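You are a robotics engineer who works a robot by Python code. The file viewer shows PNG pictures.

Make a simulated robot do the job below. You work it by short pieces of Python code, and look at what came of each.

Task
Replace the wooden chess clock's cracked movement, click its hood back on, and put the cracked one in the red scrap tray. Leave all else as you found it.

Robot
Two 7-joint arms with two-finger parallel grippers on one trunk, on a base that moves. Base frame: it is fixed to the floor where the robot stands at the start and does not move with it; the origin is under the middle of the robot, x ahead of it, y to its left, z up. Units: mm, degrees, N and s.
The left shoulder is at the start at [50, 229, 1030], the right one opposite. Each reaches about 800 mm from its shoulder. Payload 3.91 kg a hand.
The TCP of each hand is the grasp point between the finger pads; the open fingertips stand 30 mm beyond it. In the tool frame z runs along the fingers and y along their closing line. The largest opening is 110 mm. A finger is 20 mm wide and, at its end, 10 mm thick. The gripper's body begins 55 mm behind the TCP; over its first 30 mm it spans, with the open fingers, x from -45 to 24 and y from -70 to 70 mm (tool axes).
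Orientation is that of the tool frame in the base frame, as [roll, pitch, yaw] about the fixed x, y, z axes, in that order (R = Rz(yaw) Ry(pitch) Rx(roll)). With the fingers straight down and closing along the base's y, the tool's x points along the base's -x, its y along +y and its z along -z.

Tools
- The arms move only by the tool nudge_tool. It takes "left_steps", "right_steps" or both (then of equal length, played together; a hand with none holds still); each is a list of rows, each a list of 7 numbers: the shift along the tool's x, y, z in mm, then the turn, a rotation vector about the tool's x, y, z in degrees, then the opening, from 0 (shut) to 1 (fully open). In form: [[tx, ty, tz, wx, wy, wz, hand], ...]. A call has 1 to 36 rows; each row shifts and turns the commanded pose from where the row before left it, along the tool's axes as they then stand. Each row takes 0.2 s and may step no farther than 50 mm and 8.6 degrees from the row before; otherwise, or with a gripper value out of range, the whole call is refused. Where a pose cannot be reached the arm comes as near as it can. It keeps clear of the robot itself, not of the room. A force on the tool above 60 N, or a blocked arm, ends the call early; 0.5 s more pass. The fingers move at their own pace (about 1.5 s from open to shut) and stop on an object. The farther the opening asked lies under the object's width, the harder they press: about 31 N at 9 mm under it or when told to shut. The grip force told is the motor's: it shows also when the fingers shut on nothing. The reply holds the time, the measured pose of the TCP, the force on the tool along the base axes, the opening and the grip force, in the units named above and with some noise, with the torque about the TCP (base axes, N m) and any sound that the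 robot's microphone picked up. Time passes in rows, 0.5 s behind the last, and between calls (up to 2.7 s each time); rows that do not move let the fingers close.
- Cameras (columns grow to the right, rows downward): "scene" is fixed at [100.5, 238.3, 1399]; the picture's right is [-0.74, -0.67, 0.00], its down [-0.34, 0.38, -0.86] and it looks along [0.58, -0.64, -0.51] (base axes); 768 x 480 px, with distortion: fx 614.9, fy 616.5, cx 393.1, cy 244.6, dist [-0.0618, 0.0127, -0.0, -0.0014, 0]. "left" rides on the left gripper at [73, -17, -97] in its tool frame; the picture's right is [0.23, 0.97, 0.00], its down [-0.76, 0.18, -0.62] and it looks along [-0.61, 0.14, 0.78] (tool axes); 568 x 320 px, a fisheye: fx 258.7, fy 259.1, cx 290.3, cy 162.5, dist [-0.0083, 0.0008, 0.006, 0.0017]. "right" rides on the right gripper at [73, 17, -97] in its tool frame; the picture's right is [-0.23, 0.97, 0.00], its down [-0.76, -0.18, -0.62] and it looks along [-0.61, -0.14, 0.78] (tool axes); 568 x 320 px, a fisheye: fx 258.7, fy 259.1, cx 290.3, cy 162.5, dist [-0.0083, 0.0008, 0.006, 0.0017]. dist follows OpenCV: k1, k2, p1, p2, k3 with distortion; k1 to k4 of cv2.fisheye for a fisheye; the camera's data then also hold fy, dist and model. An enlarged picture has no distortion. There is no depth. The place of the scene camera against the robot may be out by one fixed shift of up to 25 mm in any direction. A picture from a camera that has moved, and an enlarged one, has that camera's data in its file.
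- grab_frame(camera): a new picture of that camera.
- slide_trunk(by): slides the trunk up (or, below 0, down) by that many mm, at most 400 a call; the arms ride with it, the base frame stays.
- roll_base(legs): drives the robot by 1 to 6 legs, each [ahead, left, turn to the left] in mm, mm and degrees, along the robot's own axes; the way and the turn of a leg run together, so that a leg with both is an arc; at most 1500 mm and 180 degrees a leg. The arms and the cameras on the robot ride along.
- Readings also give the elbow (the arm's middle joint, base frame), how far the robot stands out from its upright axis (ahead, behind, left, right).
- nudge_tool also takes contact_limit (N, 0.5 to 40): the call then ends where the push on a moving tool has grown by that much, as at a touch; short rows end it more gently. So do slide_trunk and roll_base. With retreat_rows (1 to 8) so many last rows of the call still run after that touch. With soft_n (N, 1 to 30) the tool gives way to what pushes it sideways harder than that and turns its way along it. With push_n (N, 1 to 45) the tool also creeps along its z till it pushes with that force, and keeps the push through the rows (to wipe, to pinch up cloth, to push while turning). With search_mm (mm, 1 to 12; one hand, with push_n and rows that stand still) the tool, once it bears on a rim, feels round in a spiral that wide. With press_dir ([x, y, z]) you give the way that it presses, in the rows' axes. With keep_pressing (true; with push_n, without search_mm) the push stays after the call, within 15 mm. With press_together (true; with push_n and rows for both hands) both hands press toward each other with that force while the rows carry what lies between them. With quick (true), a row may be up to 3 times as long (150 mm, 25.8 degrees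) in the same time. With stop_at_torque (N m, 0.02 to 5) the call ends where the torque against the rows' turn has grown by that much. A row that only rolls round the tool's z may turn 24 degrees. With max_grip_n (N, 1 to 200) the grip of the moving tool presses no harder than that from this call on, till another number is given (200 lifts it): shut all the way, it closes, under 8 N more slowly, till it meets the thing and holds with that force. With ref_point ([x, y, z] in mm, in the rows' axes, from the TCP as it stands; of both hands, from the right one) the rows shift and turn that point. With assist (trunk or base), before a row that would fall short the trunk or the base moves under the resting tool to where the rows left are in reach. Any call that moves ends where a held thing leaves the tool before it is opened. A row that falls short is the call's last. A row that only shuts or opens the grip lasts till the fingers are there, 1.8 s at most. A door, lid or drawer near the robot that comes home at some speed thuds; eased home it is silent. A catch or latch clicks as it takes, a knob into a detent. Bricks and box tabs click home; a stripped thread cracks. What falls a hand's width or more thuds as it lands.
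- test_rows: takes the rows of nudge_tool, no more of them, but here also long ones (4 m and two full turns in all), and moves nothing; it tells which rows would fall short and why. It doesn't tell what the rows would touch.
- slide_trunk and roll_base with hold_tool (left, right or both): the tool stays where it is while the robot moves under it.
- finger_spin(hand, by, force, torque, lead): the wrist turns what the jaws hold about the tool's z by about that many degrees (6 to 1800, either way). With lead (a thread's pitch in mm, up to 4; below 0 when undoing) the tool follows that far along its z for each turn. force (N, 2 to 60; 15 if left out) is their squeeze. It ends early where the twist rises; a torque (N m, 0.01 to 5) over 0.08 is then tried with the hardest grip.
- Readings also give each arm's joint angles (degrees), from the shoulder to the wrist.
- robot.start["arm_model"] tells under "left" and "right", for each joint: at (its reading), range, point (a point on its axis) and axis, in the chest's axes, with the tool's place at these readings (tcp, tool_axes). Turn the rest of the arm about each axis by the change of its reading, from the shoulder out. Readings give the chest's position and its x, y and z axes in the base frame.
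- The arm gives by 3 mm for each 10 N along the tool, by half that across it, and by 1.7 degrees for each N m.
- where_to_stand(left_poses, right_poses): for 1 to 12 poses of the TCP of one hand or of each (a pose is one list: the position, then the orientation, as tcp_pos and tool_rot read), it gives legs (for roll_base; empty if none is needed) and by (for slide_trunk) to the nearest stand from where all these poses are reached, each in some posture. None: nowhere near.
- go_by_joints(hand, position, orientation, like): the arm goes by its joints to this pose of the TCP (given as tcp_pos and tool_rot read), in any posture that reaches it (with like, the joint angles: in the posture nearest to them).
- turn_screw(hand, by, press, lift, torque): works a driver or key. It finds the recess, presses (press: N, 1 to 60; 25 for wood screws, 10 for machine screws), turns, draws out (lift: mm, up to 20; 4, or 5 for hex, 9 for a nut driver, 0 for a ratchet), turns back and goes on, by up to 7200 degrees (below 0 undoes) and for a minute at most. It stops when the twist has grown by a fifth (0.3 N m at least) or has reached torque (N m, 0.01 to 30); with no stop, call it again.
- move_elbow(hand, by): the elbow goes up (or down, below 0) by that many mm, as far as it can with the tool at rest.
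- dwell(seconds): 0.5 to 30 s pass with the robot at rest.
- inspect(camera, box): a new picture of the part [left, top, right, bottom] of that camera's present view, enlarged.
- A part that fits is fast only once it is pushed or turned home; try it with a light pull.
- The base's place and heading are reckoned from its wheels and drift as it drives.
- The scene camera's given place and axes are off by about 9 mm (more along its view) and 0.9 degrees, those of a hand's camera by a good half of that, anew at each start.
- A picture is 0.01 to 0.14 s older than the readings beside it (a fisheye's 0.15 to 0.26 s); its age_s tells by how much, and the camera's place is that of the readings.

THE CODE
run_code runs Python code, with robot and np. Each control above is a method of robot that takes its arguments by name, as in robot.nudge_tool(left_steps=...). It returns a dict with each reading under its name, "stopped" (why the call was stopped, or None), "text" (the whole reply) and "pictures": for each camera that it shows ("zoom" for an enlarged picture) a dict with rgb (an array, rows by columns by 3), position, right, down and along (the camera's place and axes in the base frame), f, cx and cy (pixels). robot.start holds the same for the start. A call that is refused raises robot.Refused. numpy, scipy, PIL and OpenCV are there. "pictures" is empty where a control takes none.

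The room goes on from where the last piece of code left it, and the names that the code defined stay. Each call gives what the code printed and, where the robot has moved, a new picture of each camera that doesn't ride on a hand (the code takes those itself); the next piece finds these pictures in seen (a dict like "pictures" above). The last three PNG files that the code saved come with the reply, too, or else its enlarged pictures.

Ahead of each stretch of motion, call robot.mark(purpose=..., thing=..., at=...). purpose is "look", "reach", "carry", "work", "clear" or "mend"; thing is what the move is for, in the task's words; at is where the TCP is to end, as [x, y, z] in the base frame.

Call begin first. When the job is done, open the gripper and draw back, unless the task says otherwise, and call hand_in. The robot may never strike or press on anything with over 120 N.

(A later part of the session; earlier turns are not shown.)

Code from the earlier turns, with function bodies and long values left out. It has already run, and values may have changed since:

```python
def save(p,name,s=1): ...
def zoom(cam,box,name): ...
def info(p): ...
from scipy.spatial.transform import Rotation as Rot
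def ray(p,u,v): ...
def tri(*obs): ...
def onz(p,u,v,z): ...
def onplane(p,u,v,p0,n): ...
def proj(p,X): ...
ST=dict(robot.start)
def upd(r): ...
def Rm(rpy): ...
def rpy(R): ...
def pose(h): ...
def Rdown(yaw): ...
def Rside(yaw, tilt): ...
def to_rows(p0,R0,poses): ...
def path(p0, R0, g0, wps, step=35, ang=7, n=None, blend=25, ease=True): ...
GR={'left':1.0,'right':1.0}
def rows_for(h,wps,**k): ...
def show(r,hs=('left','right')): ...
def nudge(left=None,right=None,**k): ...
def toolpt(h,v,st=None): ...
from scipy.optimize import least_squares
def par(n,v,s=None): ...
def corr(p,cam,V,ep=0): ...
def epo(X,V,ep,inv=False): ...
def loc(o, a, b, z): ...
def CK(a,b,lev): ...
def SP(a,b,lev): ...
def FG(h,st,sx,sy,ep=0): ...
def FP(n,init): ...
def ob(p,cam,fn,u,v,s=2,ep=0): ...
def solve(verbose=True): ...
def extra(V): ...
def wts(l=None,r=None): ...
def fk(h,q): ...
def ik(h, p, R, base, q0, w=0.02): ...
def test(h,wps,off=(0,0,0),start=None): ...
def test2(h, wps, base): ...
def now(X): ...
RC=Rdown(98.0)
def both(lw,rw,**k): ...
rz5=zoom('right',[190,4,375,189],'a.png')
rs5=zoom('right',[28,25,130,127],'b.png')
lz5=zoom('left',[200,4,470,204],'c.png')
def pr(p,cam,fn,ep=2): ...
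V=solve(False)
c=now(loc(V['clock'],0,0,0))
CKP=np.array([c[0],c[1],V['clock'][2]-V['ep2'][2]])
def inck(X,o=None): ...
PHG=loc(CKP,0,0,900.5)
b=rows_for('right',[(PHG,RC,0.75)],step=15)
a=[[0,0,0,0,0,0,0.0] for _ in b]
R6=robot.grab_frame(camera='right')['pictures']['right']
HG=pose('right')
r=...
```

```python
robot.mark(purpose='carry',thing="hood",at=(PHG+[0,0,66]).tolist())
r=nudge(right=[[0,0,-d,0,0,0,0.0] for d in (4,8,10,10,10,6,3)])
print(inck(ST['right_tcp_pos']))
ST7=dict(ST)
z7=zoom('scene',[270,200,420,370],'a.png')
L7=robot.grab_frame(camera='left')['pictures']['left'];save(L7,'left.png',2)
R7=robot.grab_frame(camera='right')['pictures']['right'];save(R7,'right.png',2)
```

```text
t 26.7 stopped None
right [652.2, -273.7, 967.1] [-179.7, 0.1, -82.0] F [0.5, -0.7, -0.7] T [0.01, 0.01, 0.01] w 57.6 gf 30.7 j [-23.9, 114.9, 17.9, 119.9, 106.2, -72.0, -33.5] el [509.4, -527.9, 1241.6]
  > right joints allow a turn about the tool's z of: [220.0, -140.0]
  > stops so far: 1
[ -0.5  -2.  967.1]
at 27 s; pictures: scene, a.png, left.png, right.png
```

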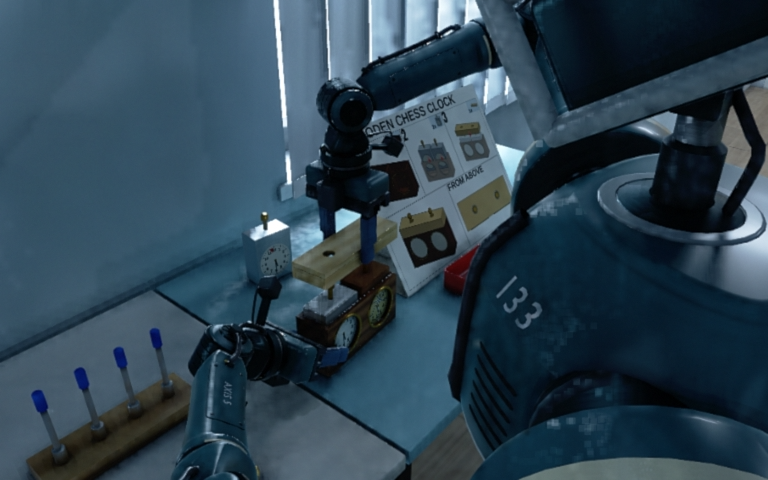

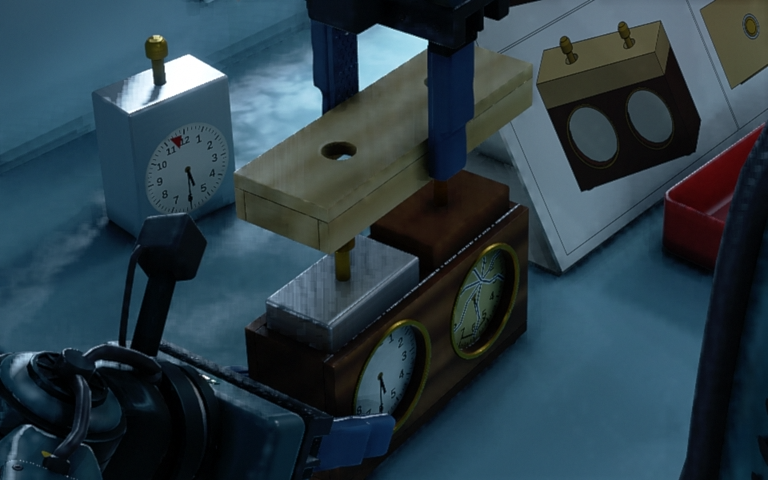

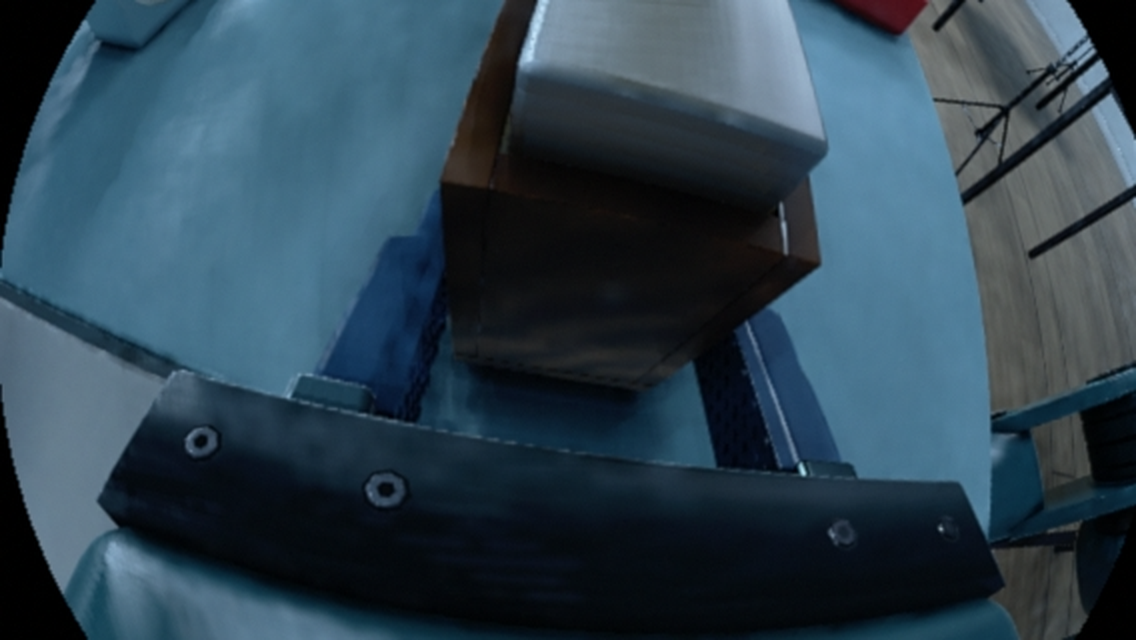

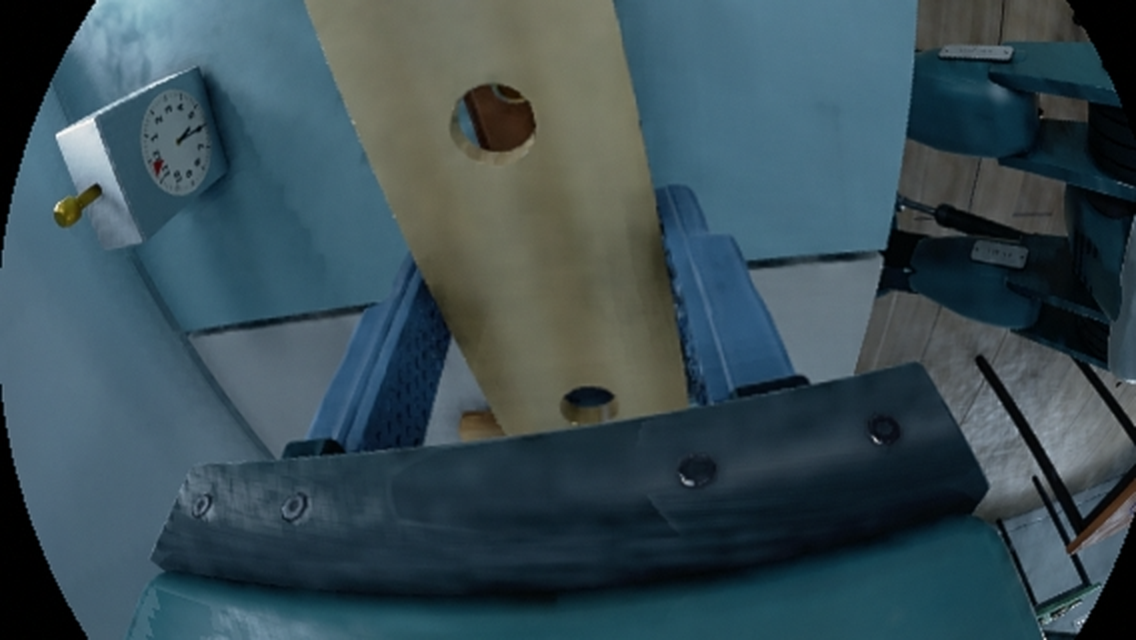

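```python
rz7=zoom('right',[150,4,350,204],'c.png')
PD=np.array([545,-368,815.0])
b=rows_for('right',[([590,-330,963],RC,0),([545,-368,900],RC,0),(PD+[0,0,9],RC,0)],step=28)
t=robot.test_rows(right_steps=b)['text'];print(len(b),t)
if t.startswith('every'):
    robot.mark(purpose='carry',thing="hood",at=PD.tolist())
    r=nudge(right=b)
    r=nudge(right=[[0,0,2,0,0,0,0.0]]*7,contact_limit=3)
    z=zoom('scene',[290,230,490,400],'a.png')
    R8=robot.grab_frame(camera='right')['pictures']['right'];save(R8,'right.png',2)
```

```text
11 every row is in reach
t 29.6 stopped None
right [544.6, -368.8, 822.9] [179.9, 0.0, -82.1] F [0.4, -0.2, -0.4] T [0.05, 0.0, 0.04] w 57.6 gf 31.0 j [15.1, 106.6, -54.1, 136.7, 72.1, -52.5, -27.1] el [450.7, -582.3, 1200.5]
  > right joints allow a turn about the tool's z of: [200.0, -210.0]
  > stops so far: 1
t 31.6 stopped stopped in row 7 (right hand): the force on the tool changed by as much as was asked; the commanded pose now lies on the row's line, as far along as the tool got
right [544.5, -366.4, 814.3] [179.9, 0.1, -82.1] F [-0.7, -0.8, 0.3] T [-0.02, 0.0, 0.0] w 57.6 gf 30.6 j [14.3, 104.7, -54.6, 135.7, 69.9, -52.4, -26.2] el [452.7, -580.6, 1193.8]
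  > right joints allow a turn about the tool's z of: [200.0, -220.0]
  > stops so far: 1
  > stopped in row 7 (right hand): the force on the tool changed by as much as was asked; the commanded pose now lies on the row's line, as far along as the tool got
at 32 s; pictures: scene, c.png, a.png, right.png
```

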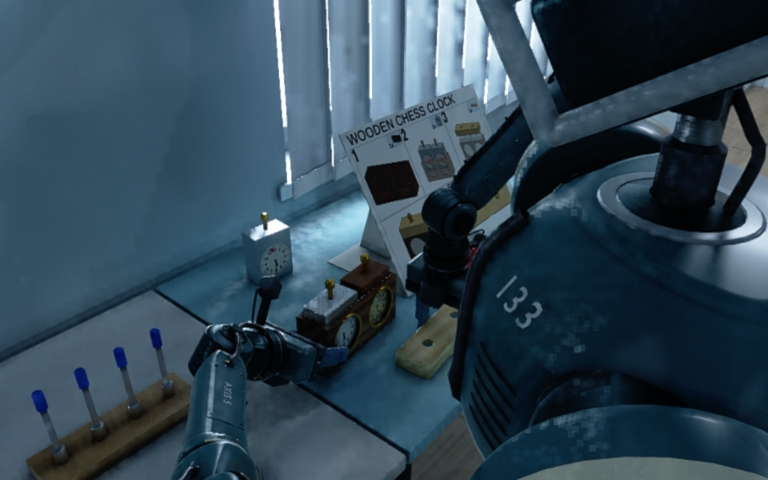

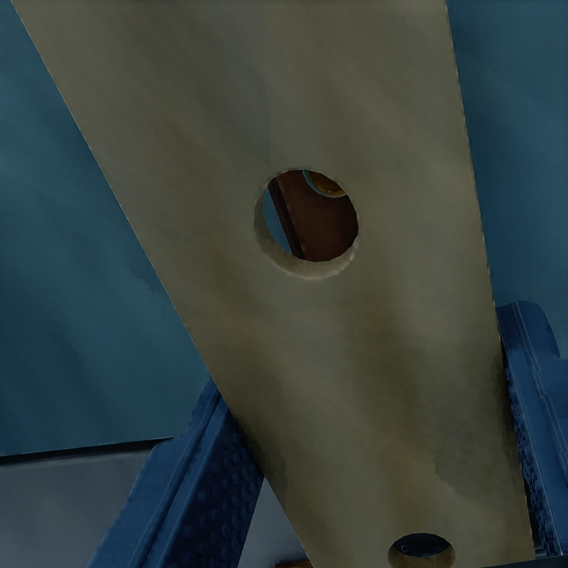

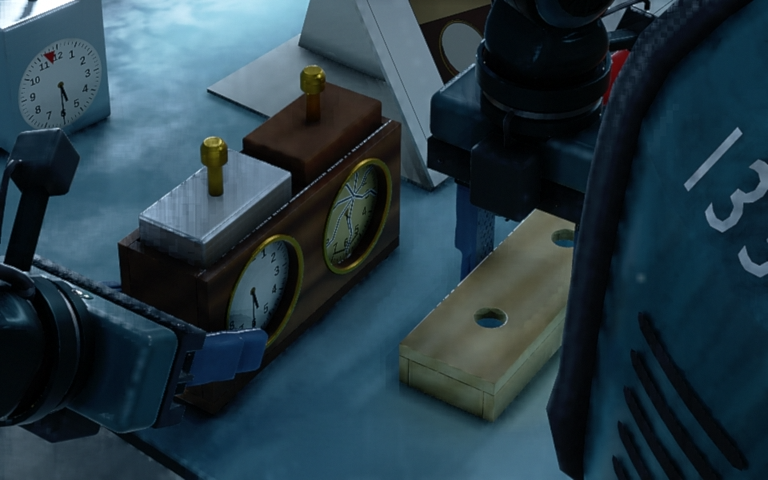

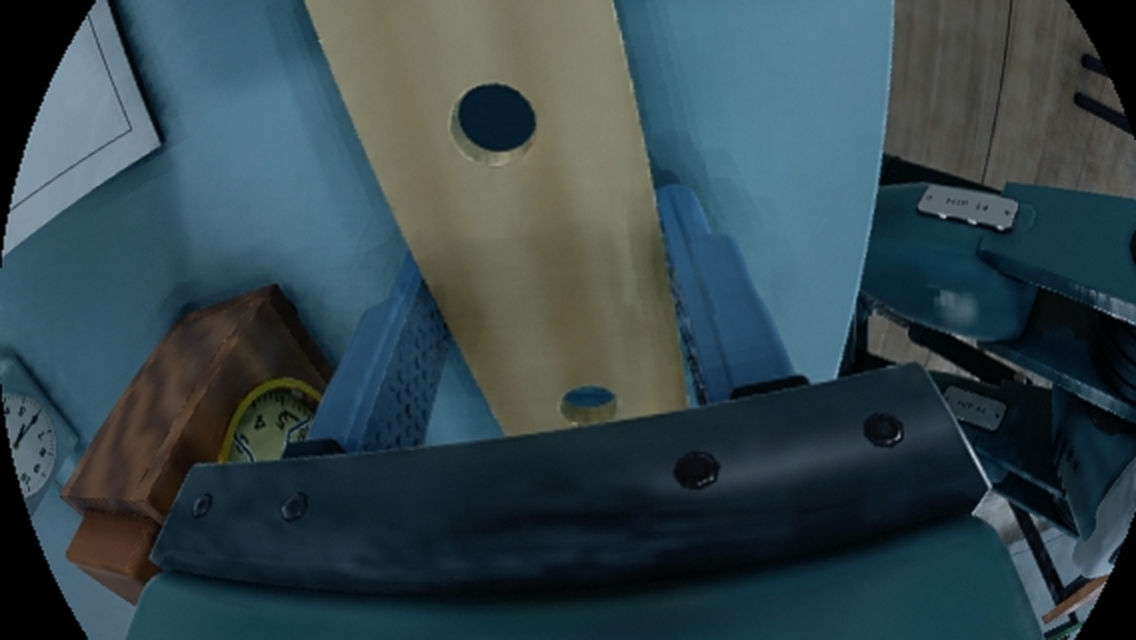

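```python
HD=np.array([544.6,-367.6,814.3]);zs8=z
PM=loc(CKP,0,-43,899)
robot.mark(purpose='clear',thing="hood",at=[548,-366,890])
b=[[0,0,0,0,0,0,0.68]]
GR['right']=0.68
b2=rows_for('right',[([547,-367,880],RC,0.68),([590,-346,962],RC,0.66),(PM+[0,0,58],RC,0.62)],step=30)
t=robot.test_rows(right_steps=b+b2)['text'];print(len(b2),t)
if t.startswith('every'):
    r=nudge(right=b)
    robot.mark(purpose='reach',thing="cracked movement",at=PM.tolist())
    r=nudge(right=b2)
    ST9=dict(ST);print(inck(ST['right_tcp_pos']))
    R9=robot.grab_frame(camera='right')['pictures']['right'];save(R9,'right.png',2)
    rz9=zoom('right',[180,4,380,204],'a.png')
```

```text
10 every row is in reach
t 32.1 stopped None
right [543.2, -366.3, 813.2] [179.9, 0.1, -82.1] F [-0.1, 0.4, 0.8] T [0.05, -0.01, 0.02] w 74.2 gf 0.1 j [14.3, 104.9, -54.8, 135.8, 69.8, -52.1, -26.1] el [454.9, -584.3, 1193.2]
  > right joints allow a turn about the tool's z of: [200.0, -220.0]
  > stops so far: 1
t 34.5 stopped None
right [659.2, -314.2, 956.4] [179.9, 0.0, -82.0] F [-0.3, 0.8, -0.5] T [0.0, -0.02, 0.05] w 68.6 gf 0.1 j [23.9, 76.8, -12.6, 118.8, 85.0, -106.1, -37.6] el [502.0, -556.7, 1066.5]
  > right joints allow a turn about the tool's z of: [210.0, -130.0]
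  > stops so far: 1
[  0.8 -43.1 956.4]
at 35 s; pictures: scene, right.png, a.png
```

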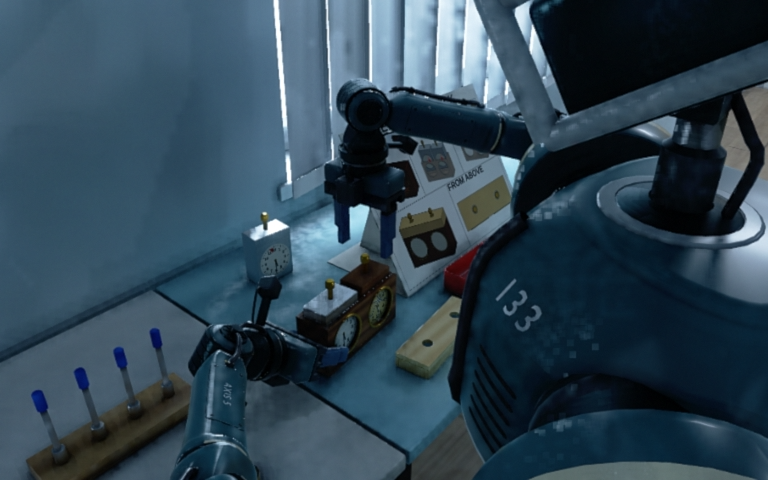

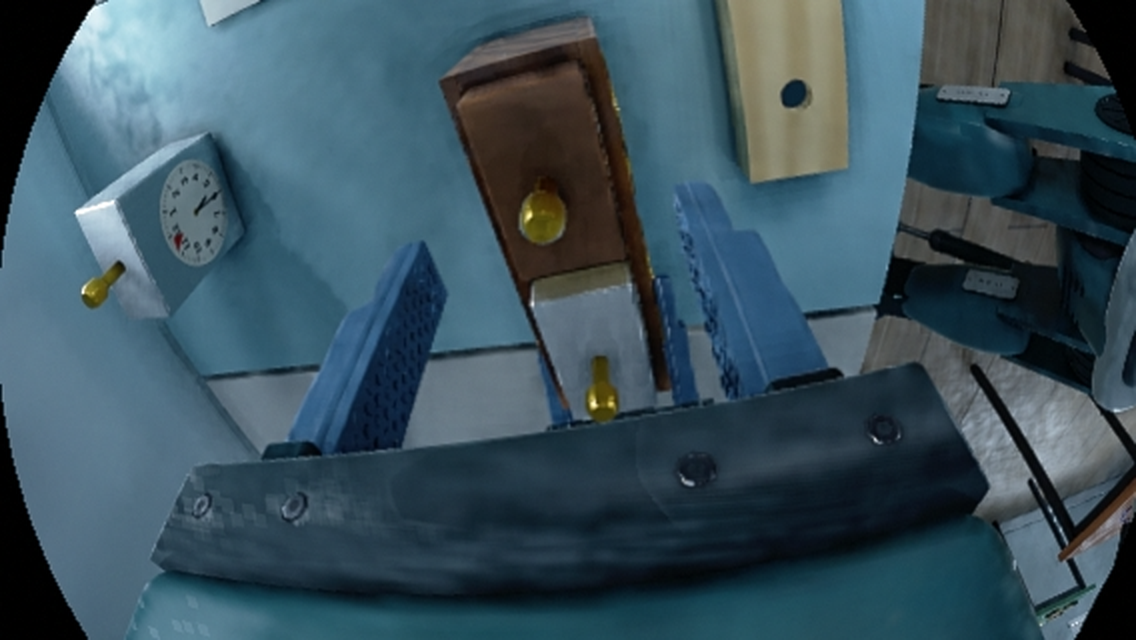

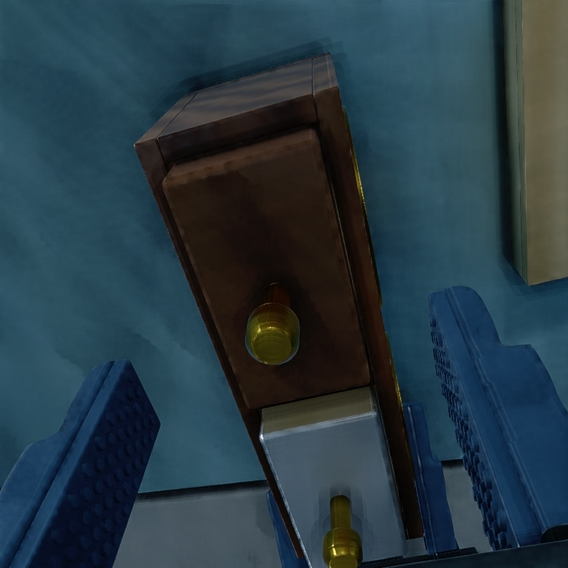

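```python
def camR(p): return corr(p,'right',V,0)   # in the present odometry frame
q=camR(rz9)
for nm,u,v,z_ in (('case BR',134,146,867.4),('case FR',338,86,867.4),('mov BR',162,180,882),('mov FR',318,137,882),('left mov BR',261,439,882),('left mov FR',378,414,882),('knob',271,345,914.5),('stem foot',277,294,882),('knobL',344,553,914.5),('stemL foot',340,502,882)):
    print(nm,inck(onz(q,u,v,z_)))
q=corr(zs8,'scene',V)
for nm,u,v,z_ in (('case FR',401,122,867.4),('case BL',118,243,867.4),('case FL',199,279,867.4),('knobR',313,72,914.5),('knobL',214,143,914.5),('stemR',313,118,882),('stemL',216,192,882),('Lmov BL',139,214,882),('Lmov FL',203,244,882),('Lmov FR',292,173,882),('Rmov FR',382,100,882),('Rmov BL',243,138,882)):
    print('scene',nm,inck(now(onz(q,u,v,z_))))
```

```text
case BR [ 32.1 -85.5 867.4]
case FR [-25.7 -86.6 867.4]
mov BR [ 23.9 -78.3 882. ]
mov FR [-18.4 -78.9 882. ]
left mov BR [ 22.6   9.7 882. ]
left mov FR [-19.4   8.7 882. ]
knob [  2.8 -41.5 914.5]
stem foot [  2.8 -41.  882. ]
knobL [  0.1  39.2 914.5]
stemL foot [  1.5  46.  882. ]
scene case FR [-28.1 -89.6 867.4]
scene case BL [ 26.   87.9 867.4]
scene case FL [-26.4  87.5 867.4]
scene knobR [ -1.9 -41.8 914.5]
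scene knobL [ -2.3  43.3 914.5]
scene stemR [  1.3 -45.8 882. ]
scene stemL [  0.2  40.5 882. ]
scene Lmov BL [ 19.7  77.8 882. ]
scene Lmov FL [-22.7  79.1 882. ]
scene Lmov FR [-21.4   4.1 882. ]
scene Rmov FR [-19.2 -83.3 882. ]
scene Rmov BL [ 20.3  -7.7 882. ]
at 35 s; pictures: none, as the robot has not moved
```

```python
CK2=np.array([*loc(CKP,1.5,0.5,0)[:2],8.7]);RC=Rdown(98.7)
PM=loc(CKP,2.6,-41.8,899.5)
robot.mark(purpose='reach',thing="cracked movement",at=PM.tolist())
r=nudge(right=rows_for('right',[(PM,RC,0.54)],step=15))
print(inck(ST['right_tcp_pos']))
rz10=zoom('right',[150,4,350,204],'a.png')
z=zoom('scene',[300,220,420,330],'b.png')
```

```text
t 36.2 stopped None
right [660.7, -314.8, 898.1] [179.8, -0.1, -81.4] F [-0.1, -0.8, 0.2] T [0.0, 0.02, 0.04] w 63.5 gf 0.1 j [15.5, 76.8, -15.2, 118.0, 79.1, -96.8, -39.5] el [486.9, -560.3, 1057.3]
  > right joints allow a turn about the tool's z of: [210.0, -130.0]
  > stops so far: 1
[  2.2 -43.9 898.1]
at 36 s; pictures: scene, a.png, b.png
```

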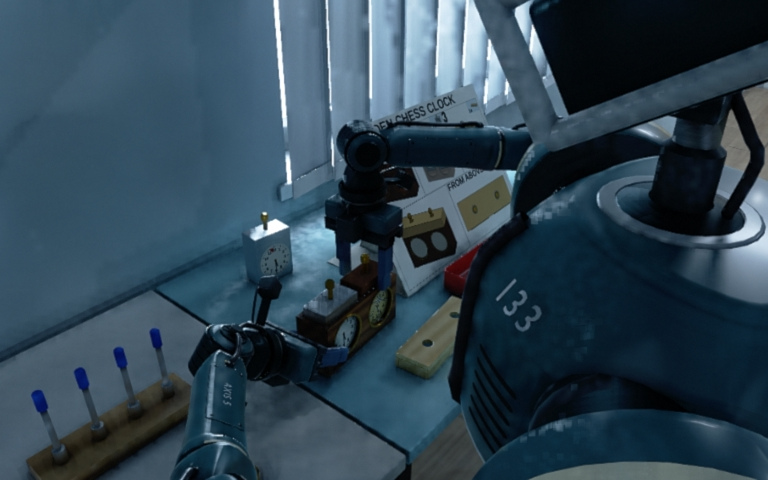

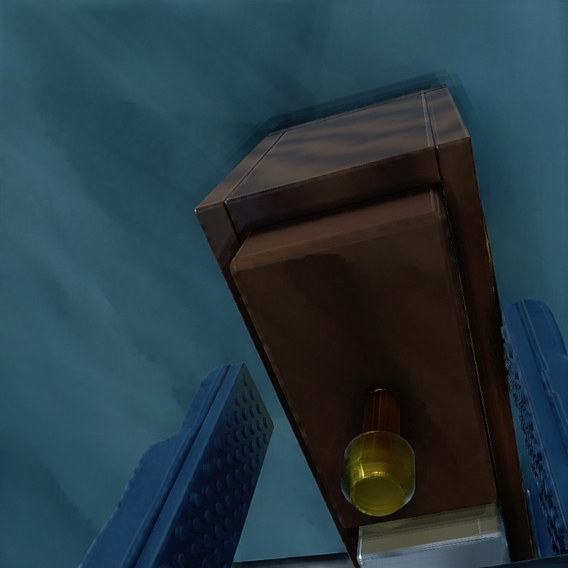

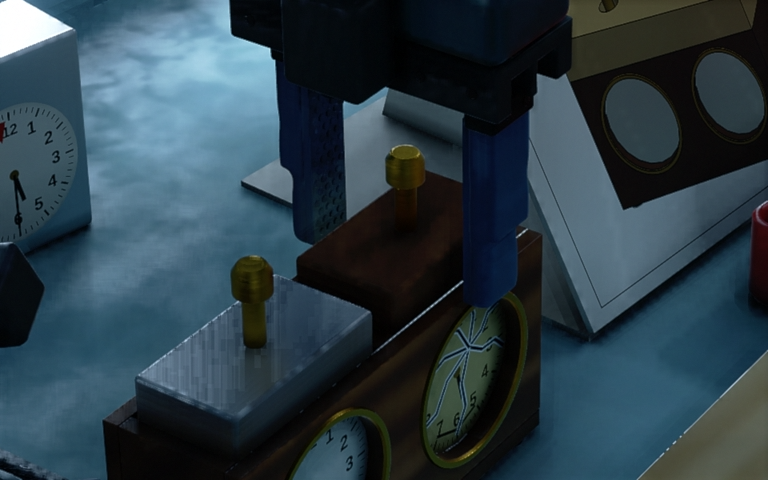

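```python
r=nudge(right=[[0,0,-1.5,0,0,0,0.55],[0,0,0,0,0,0,0.0]]);show(r,['left'])
ST11=dict(ST);print(inck(ST['right_tcp_pos']))
rz11=zoom('right',[150,4,350,204],'a.png')
zs11=zoom('scene',[300,220,420,330],'b.png')
R11=robot.grab_frame(camera='right')['pictures']['right']
for i in range(4):
    p=robot.grab_frame(camera='right');print(p['pictures']['right']['position'],p.get('right_tcp_pos'))
```

```text
t 37.4 stopped None
right [659.0, -314.5, 900.1] [180.0, 0.0, -81.4] F [0.0, -0.3, -0.1] T [0.0, -0.01, 0.02] w 42.1 gf 31.1 j [15.3, 77.3, -14.8, 118.4, 79.5, -96.5, -39.3] el [489.9, -558.8, 1059.1]
  > right joints allow a turn about the tool's z of: [210.0, -130.0]
  > stops so far: 1
t 37.4 stopped None
left [639.2, -188.7, 821.5] [179.9, -60.0, -81.4] F [-0.7, 0.5, 0.4] T [0.08, 0.02, 0.02] w 57.8 gf 31.1 j [59.0, -13.3, -83.1, 49.8, -64.9, 47.7, -73.5] el [369.3, 132.5, 977.7]
  > right joints allow a turn about the tool's z of: [210.0, -130.0]
  > stops so far: 1
[  0.5 -43.3 900.1]
[ 652.8 -388.6  997.3] None
[ 652.8 -388.6  997.3] None
[ 652.8 -388.6  997.3] None
[ 652.8 -388.6  997.3] None
at 37 s; pictures: scene, a.png, b.png
```

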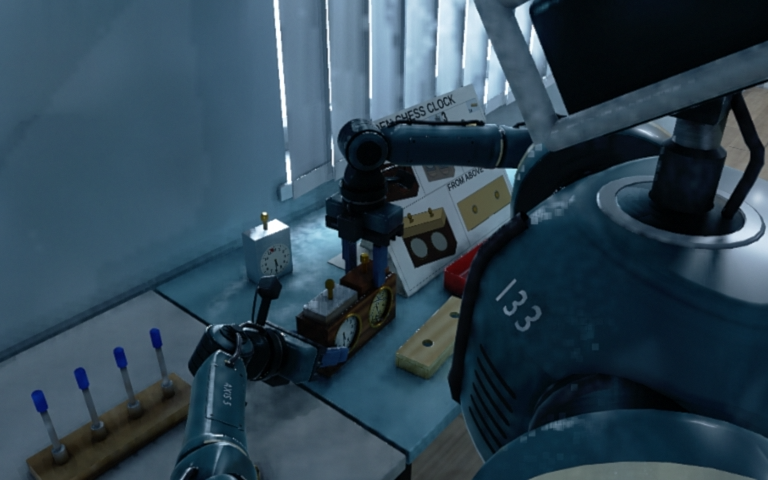

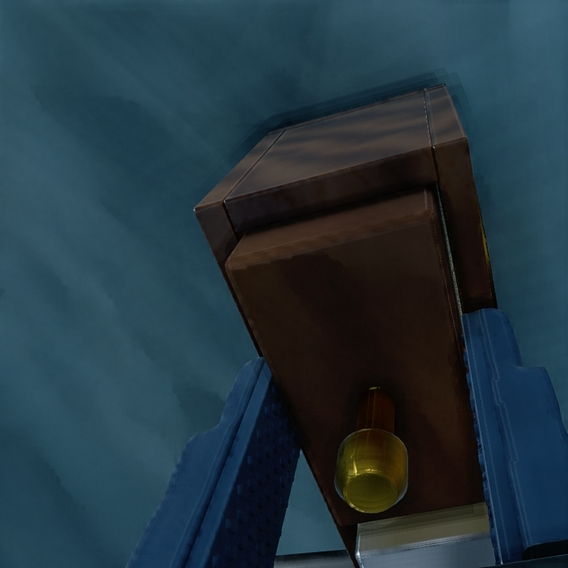

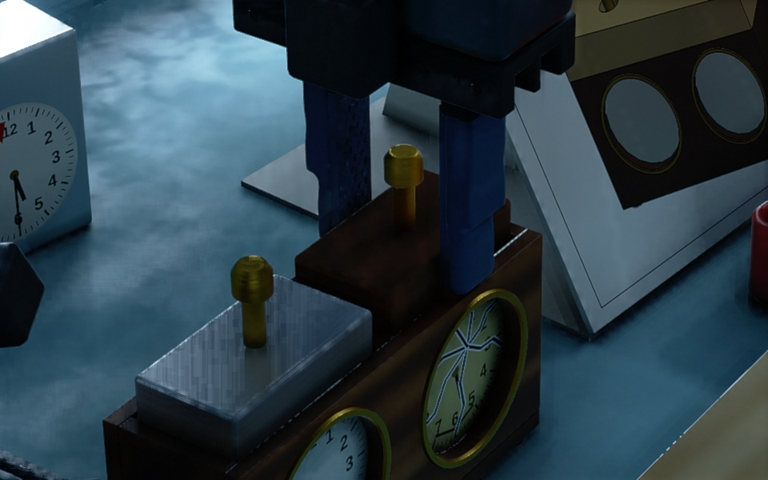

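```python
robot.mark(purpose='carry',thing="cracked movement",at=(PM+[0,0,86]).tolist())
r=nudge(right=[[0,0,-d,0,0,0,0.0] for d in (2,3,4,6,8,10,12,12,12,9,5,2)]);show(r,['left'])
ST12=dict(ST);print(inck(ST['right_tcp_pos']))
rz12=zoom('right',[150,4,350,204],'a.png')
zs12=zoom('scene',[290,190,430,330],'b.png')
R12=robot.grab_frame(camera='right')['pictures']['right'];save(R12,'right.png',2)
```

```text
t 40.2 stopped None
right [660.0, -314.0, 985.9] [179.9, 0.0, -81.5] F [0.8, -0.4, -1.7] T [0.03, 0.02, -0.01] w 42.1 gf 30.8 j [35.8, 78.6, -20.8, 117.8, 88.9, -108.0, -37.3] el [507.5, -555.7, 1082.7]
  > right joints allow a turn about the tool's z of: [210.0, -130.0]
  > stops so far: 1
t 40.2 stopped None
left [639.3, -188.7, 821.5] [179.9, -60.0, -81.5] F [-0.2, 0.4, -0.3] T [-0.04, -0.01, 0.02] w 57.8 gf 31.4 j [58.7, -13.5, -83.1, 49.2, -64.8, 47.8, -74.2] el [365.9, 129.4, 974.6]
  > right joints allow a turn about the tool's z of: [210.0, -130.0]
  > stops so far: 1
[  1.6 -43.  985.9]
at 40 s; pictures: scene, a.png, b.png, right.png
```

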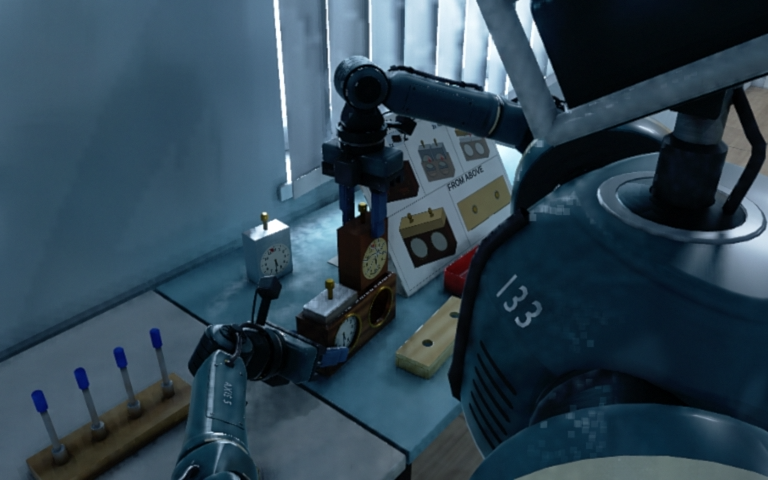

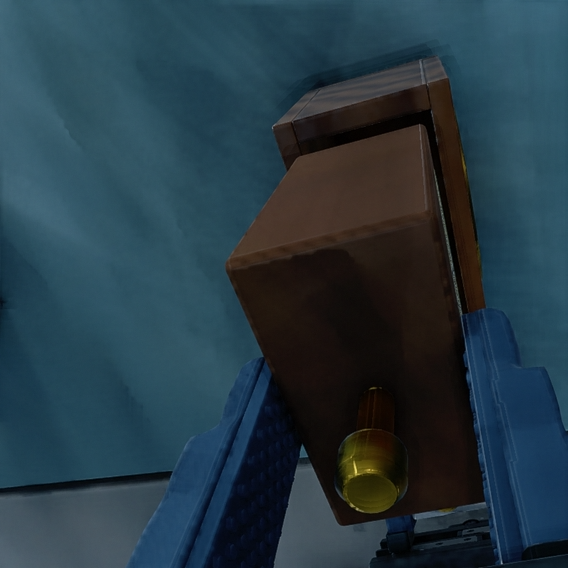

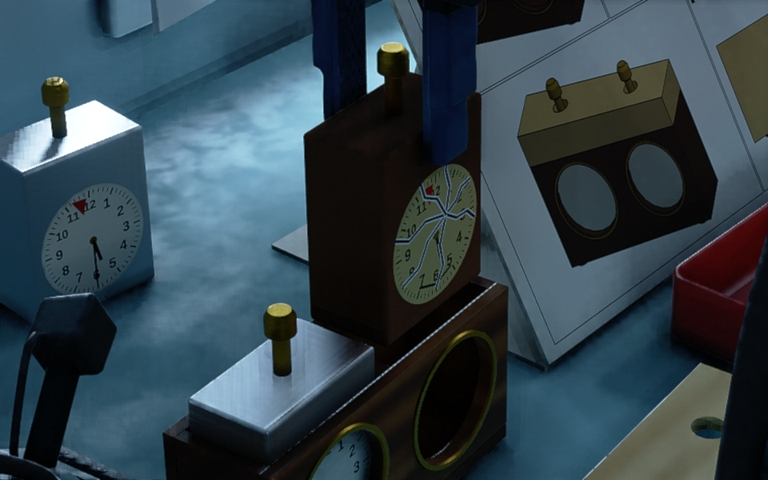

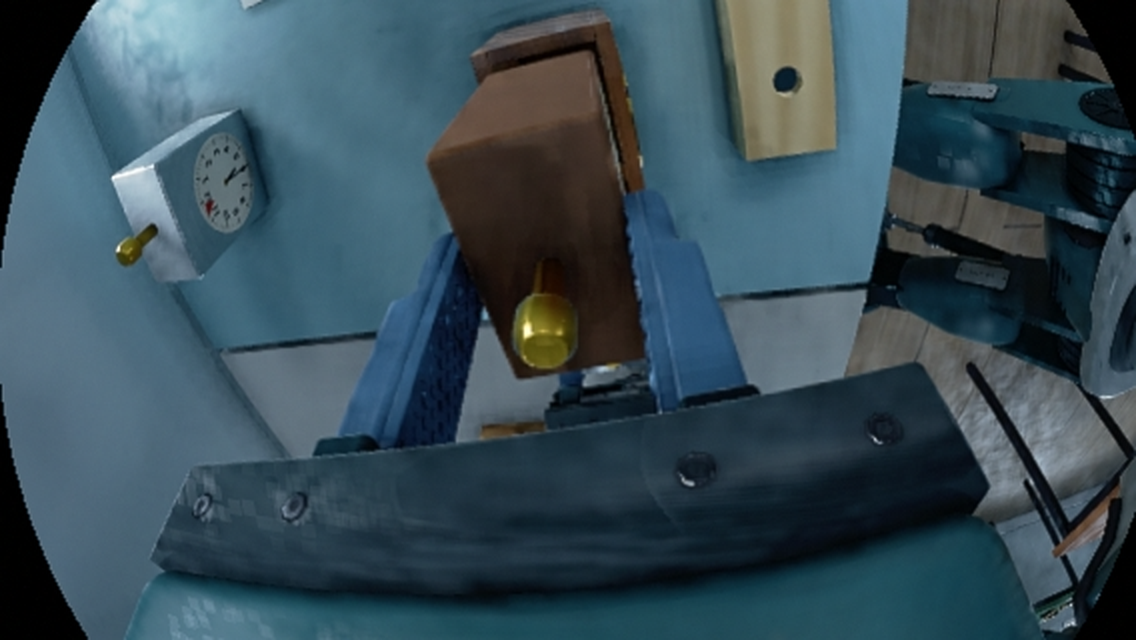

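```python
PT=np.array([552,-580,895.0])
b=rows_for('right',[([650,-325,997],RC,0),([570,-450,990],RC,0),([552,-580,960],Rdown(93),0),(PT+[0,0,9],Rdown(93),0)],step=32)
t=robot.test_rows(right_steps=b)['text'];print(len(b),t)
if t.startswith('every'):
    robot.mark(purpose='carry',thing="cracked movement to the red scrap tray",at=PT.tolist())
    r=nudge(right=b)
    R13=robot.grab_frame(camera='right')['pictures']['right'];save(R13,'a.png',2)
    r=nudge(right=[[0,0,2,0,0,0,0.0]]*8,contact_limit=3)
    R13=robot.grab_frame(camera='right')['pictures']['right'];save(R13,'right.png',2)
    zs13=zoom('scene',[285,235,413,385],'b.png')
```

```text
14 every row is in reach
t 43.5 stopped None
right [550.9, -579.0, 902.6] [-179.8, -0.1, -86.7] F [-1.2, -0.5, -1.5] T [0.02, 0.01, 0.0] w 42.1 gf 30.7 j [52.6, 132.2, -85.8, 116.0, 103.2, -57.8, -84.1] el [295.8, -597.0, 1246.8]
  > right joints allow a turn about the tool's z of: [300.0, -90.0]
  > stops so far: 1
t 45.3 stopped stopped in row 7 (right hand): the force on the tool changed by as much as was asked; the commanded pose now lies on the row's line, as far along as the tool got
right [553.3, -580.4, 894.8] [-179.7, -0.1, -86.7] F [-0.3, 0.2, -1.3] T [0.03, 0.02, 0.02] w 42.1 gf 30.8 j [52.5, 131.1, -86.9, 115.3, 102.5, -56.6, -83.8] el [296.4, -599.3, 1248.1]
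  > right joints allow a turn about the tool's z of: [300.0, -90.0]
  > stops so far: 1
  > stopped in row 7 (right hand): the force on the tool changed by as much as was asked; the commanded pose now lies on the row's line, as far along as the tool got
at 45 s; pictures: scene, a.png, right.png, b.png
```

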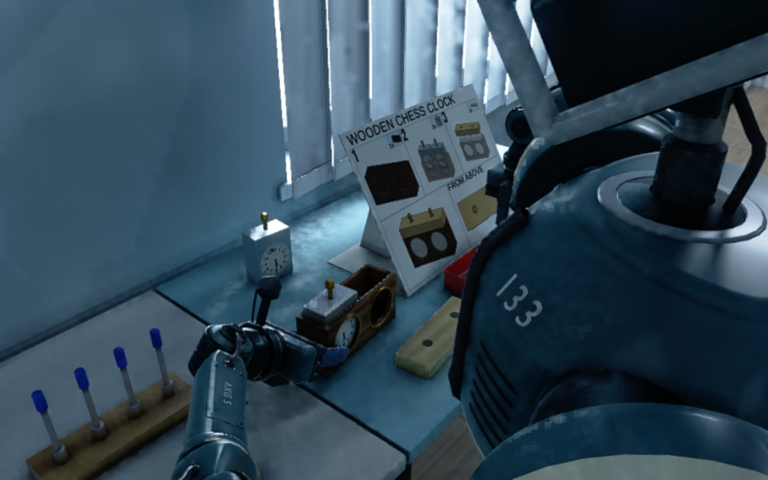

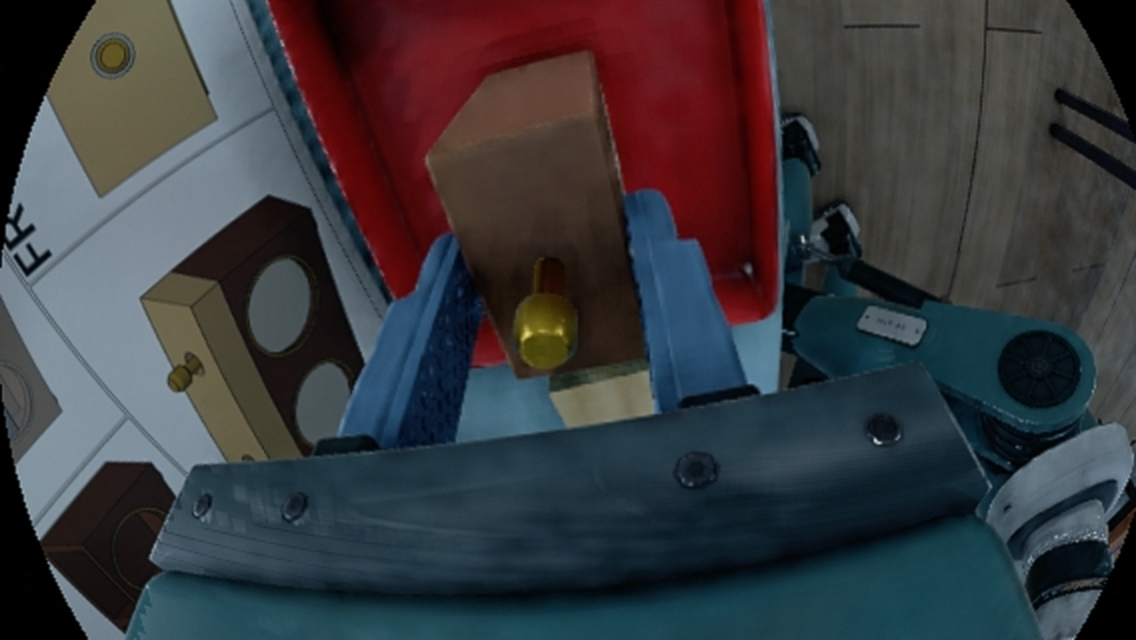

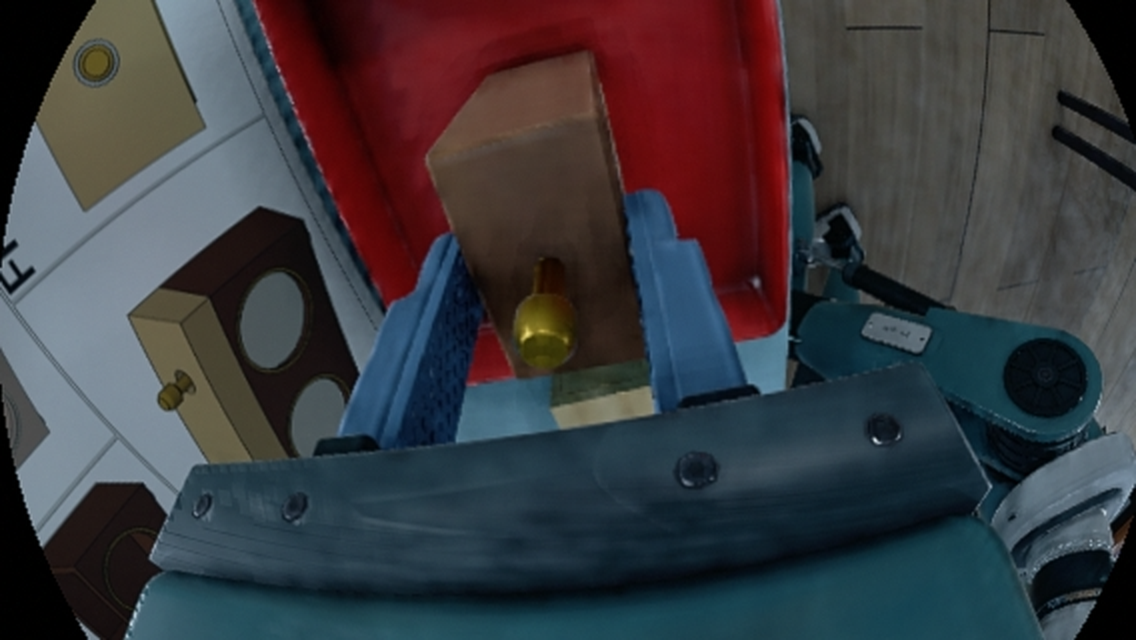

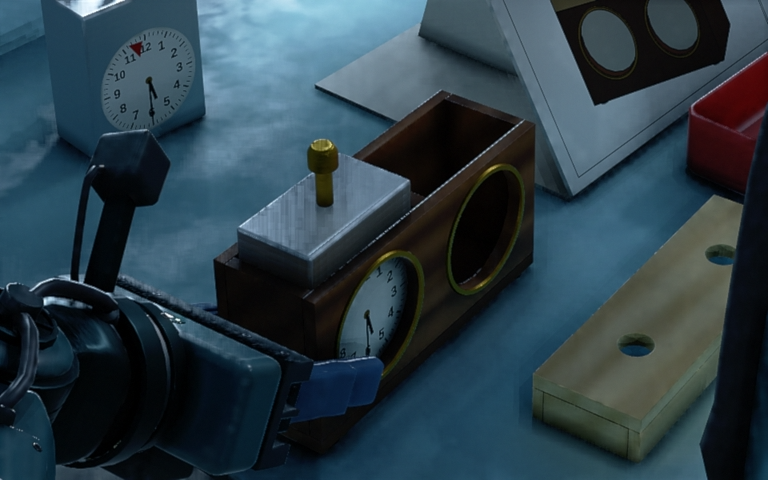

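```python
SPP=np.array([894.3,-306.8,-2.9]);RS=Rdown(87.1)
PS=np.array([894.3,-306.8,891.8])
GR['right']=0.6
b2=rows_for('right',[([553,-580,958],Rdown(93),0.6),([590,-400,985],Rdown(92),0.6),([690,-285,995],Rdown(90),0.6),([860,-285,990],RS,0.6),(PS+[0,0,58],RS,0.6)],step=36,blend=45)
t=robot.test_rows(right_steps=b2)['text'];print(len(b2),t)
if t.startswith('every'):
    robot.mark(purpose='clear',thing="cracked movement",at=[553,-580,958])
    r=nudge(right=[[0,0,0,0,0,0,0.6]])
    robot.mark(purpose='reach',thing="spare movement",at=PS.tolist())
    r=nudge(right=b2)
    ST14=dict(ST)
    R14=robot.grab_frame(camera='right')['pictures']['right'];save(R14,'right.png',2)
    rz14=zoom('right',[180,4,380,204],'a.png')
```

```text
20 every row is in reach
t 46.1 stopped None
right [553.4, -579.1, 894.1] [-179.7, -0.1, -86.7] F [0.1, -0.3, 0.2] T [0.02, 0.02, 0.02] w 66.2 gf 0.0 j [52.5, 131.2, -86.9, 115.5, 102.5, -56.5, -83.7] el [296.4, -599.3, 1248.1]
  > right joints allow a turn about the tool's z of: [300.0, -90.0]
  > stops so far: 1
t 50.6 stopped None
right [893.7, -304.6, 951.0] [-180.0, 0.0, -92.8] F [0.0, 0.4, 1.2] T [0.01, 0.04, 0.01] w 66.2 gf 0.1 j [77.8, 46.5, -56.8, 44.1, 66.5, -100.3, -65.9] el [609.6, -394.7, 1093.6]
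  > right joints allow a turn about the tool's z of: [240.0, -100.0]
  > stops so far: 1
at 51 s; pictures: scene, right.png, a.png
```

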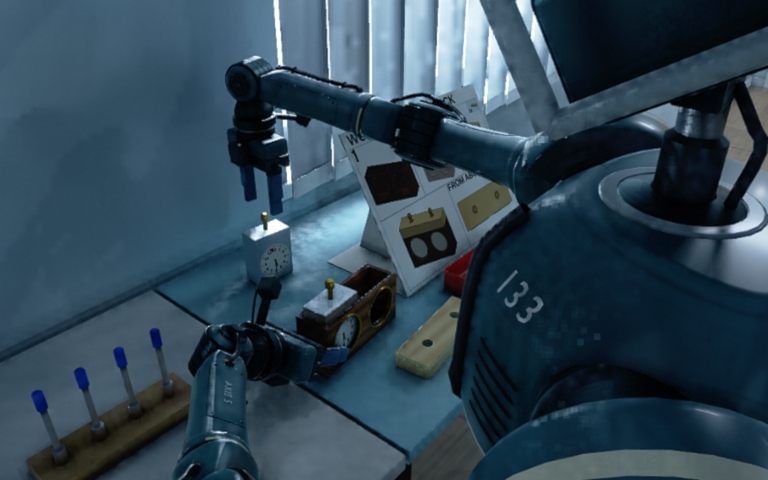

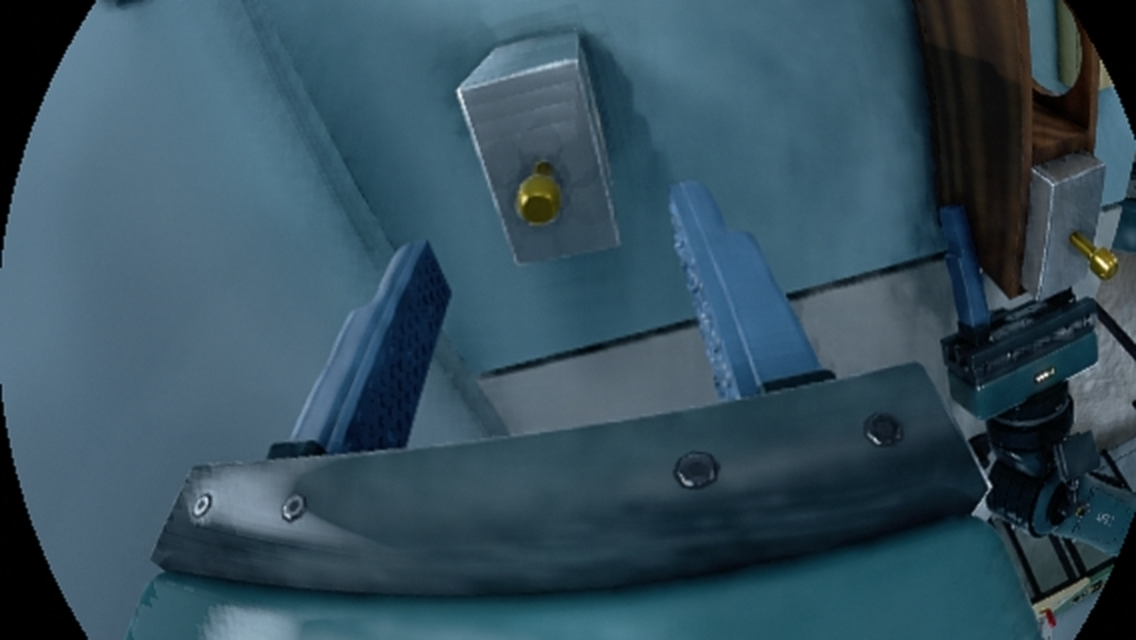

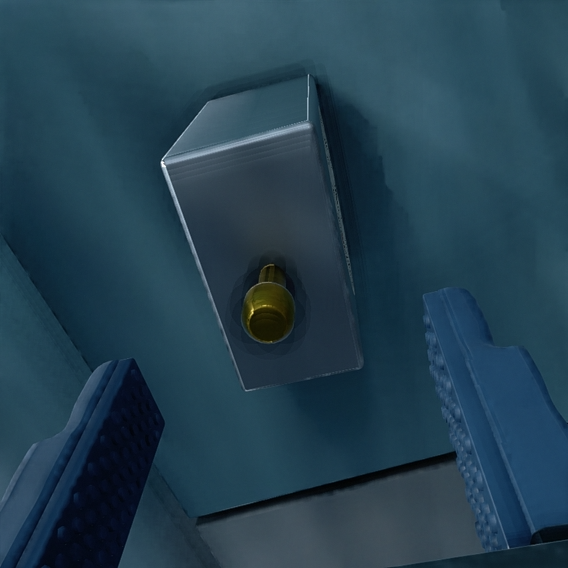

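```python
def camT(p,st,h='right'):
    q=corr(p,h,V,0);R=Rm(st[h+'_tool_rot']);o=np.array(st[h+'_tcp_pos'])
    q['position']=R.inv().apply(q['position']-o)
    for k in ('right','down','along'):q[k]=R.inv().apply(q[k])
    return q
for p,s in ((rz12,ST12),(rz14,ST14),(rz11,ST11),(rz9,ST9)):
    q=camT(p,s);print(q['position'],q['along'].round(4).tolist(),q['right'].round(4).tolist())
C0=camT(rz14,ST14)
def inT(p):
    q=dict(p)
    for k in ('position','right','down','along'):q[k]=C0[k]
    return q
def fitbox(p,pts,x0,dims=(73.5,42.0,92.5),free_tilt=False):
    q=inT(p)
    def X(x,sx,sy,lev):
        R=Rot.from_rotvec([x[4],x[5],x[3]] if free_tilt else [0,0,x[3]],degrees=True)
        return np.array(x[:3])+R.apply([sx*dims[0]/2,sy*dims[1]/2,lev*dims[2]])
    s=least_squares(lambda x:np.concatenate([proj(q,X(x,*k))-uv for k,uv in pts.items()]),x0+([0,0] if free_tilt else []))
    return s.x.round(2).tolist(),np.abs(s.fun).max().round(1)
cr={(1,-1,0):(225,266),(1,1,0):(434,212),(-1,-1,0):(339,527),(1,-1,1):(299,156),(1,1,1):(423,123),(0,0,0):(376,398)}
sp={(1,-1,0):(160,163),(1,1,0):(313,121),(-1,-1,0):(245,391),(-1,1,0):(365,368),(1,-1,1):(207,100),(1,1,1):(312,74),(0,0,0):(273,274)}
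print('cracked in hand',fitbox(rz12,cr,[0,0,18,0]),fitbox(rz12,cr,[0,0,18,0],free_tilt=True))
print('spare',fitbox(rz14,sp,[0,0,77,0]),fitbox(rz14,sp,[0,0,77,0],free_tilt=True))
print(onz(inT(rz14),273,274,77.4),onz(inT(rz14),266,323,77.4-32.5),'|',onz(inT(rz12),376,398,18),onz(inT(rz12),371,492,18-32.5))
```

```text
[ 66.9  24.4 -96.4] [-0.6124, -0.1387, 0.7783] [-0.2256, 0.9742, -0.0039]
[ 68.6  23.4 -94.6] [-0.6137, -0.1353, 0.7778] [-0.227, 0.9738, -0.0096]
[ 66.5  22.9 -96.5] [-0.6112, -0.1386, 0.7793] [-0.228, 0.9736, -0.0057]
[ 67.2  24.5 -94.5] [-0.6152, -0.135, 0.7768] [-0.225, 0.9743, -0.0089]
cracked in hand ([0.57, 1.02, 17.31, -0.0], np.float64(4.8)) ([0.4, 0.82, 17.5, -0.24, -0.73, 0.29], np.float64(2.5))
spare ([4.01, -3.11, 78.07, 0.02], np.float64(3.6)) ([3.75, -3.22, 78.44, -0.02, -0.23, 0.46], np.float64(2.0))
[ 4.7 -3.1 77.4] [ 4.9 -3.3 44.9] | [ 0.5  0.5 18. ] [  0.5   0.8 -14.5]
at 51 s; pictures: none, as the robot has not moved
```

```python
def rel(h,d,n,g,w=(0,0,0),front=None):
    # eased rows for a shift d in the tool frame; the sideways part is done in the first rows
    e=np.ones(n)
    if n>=4:e[0]=e[-1]=0.35;e[1]=e[-2]=0.75
    e/=e.sum();s=e.copy()
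    if front: s=np.r_[np.ones(front)/front,np.zeros(n-front)]
    return [[float(d[0]*s[i]),float(d[1]*s[i]),float(d[2]*e[i]),float(w[0]*s[i]),float(w[1]*s[i]),float(w[2]*s[i]),g] for i in range(n)]
b=rel('right',(3.6,-4.0,60.3),6,0.6,front=4)
t=robot.test_rows(right_steps=b)['text'];print(t)
if t.startswith('every'):
    robot.mark(purpose='reach',thing="spare movement",at=[897.5,-308.5,891])
    r=nudge(right=b)
    rz15=zoom('right',[150,4,350,204],'a.png')
    r=nudge(right=[[0,0,0,0,0,0,0.0]])
    ST16=dict(ST)
    rz16=zoom('right',[150,4,350,204],'b.png')
```

```text
every row is in reach
t 52.0 stopped None
right [900.2, -309.4, 887.8] [180.0, 0.1, -93.0] F [0.9, -0.3, 0.8] T [0.0, 0.01, 0.05] w 66.2 gf 0.1 j [71.8, 45.0, -56.2, 40.2, 66.1, -93.0, -68.2] el [611.5, -392.0, 1071.3]
  > right joints allow a turn about the tool's z of: [240.0, -100.0]
  > stops so far: 1
t 53.4 stopped None
right [900.1, -309.5, 887.9] [180.0, 0.1, -93.0] F [-0.6, 0.4, 1.2] T [0.01, 0.01, -0.01] w 41.9 gf 31.0 j [71.8, 45.0, -56.2, 40.2, 66.0, -93.0, -68.2] el [611.5, -392.0, 1071.3]
  > right joints allow a turn about the tool's z of: [240.0, -100.0]
  > stops so far: 1
at 53 s; pictures: scene, a.png, b.png
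```

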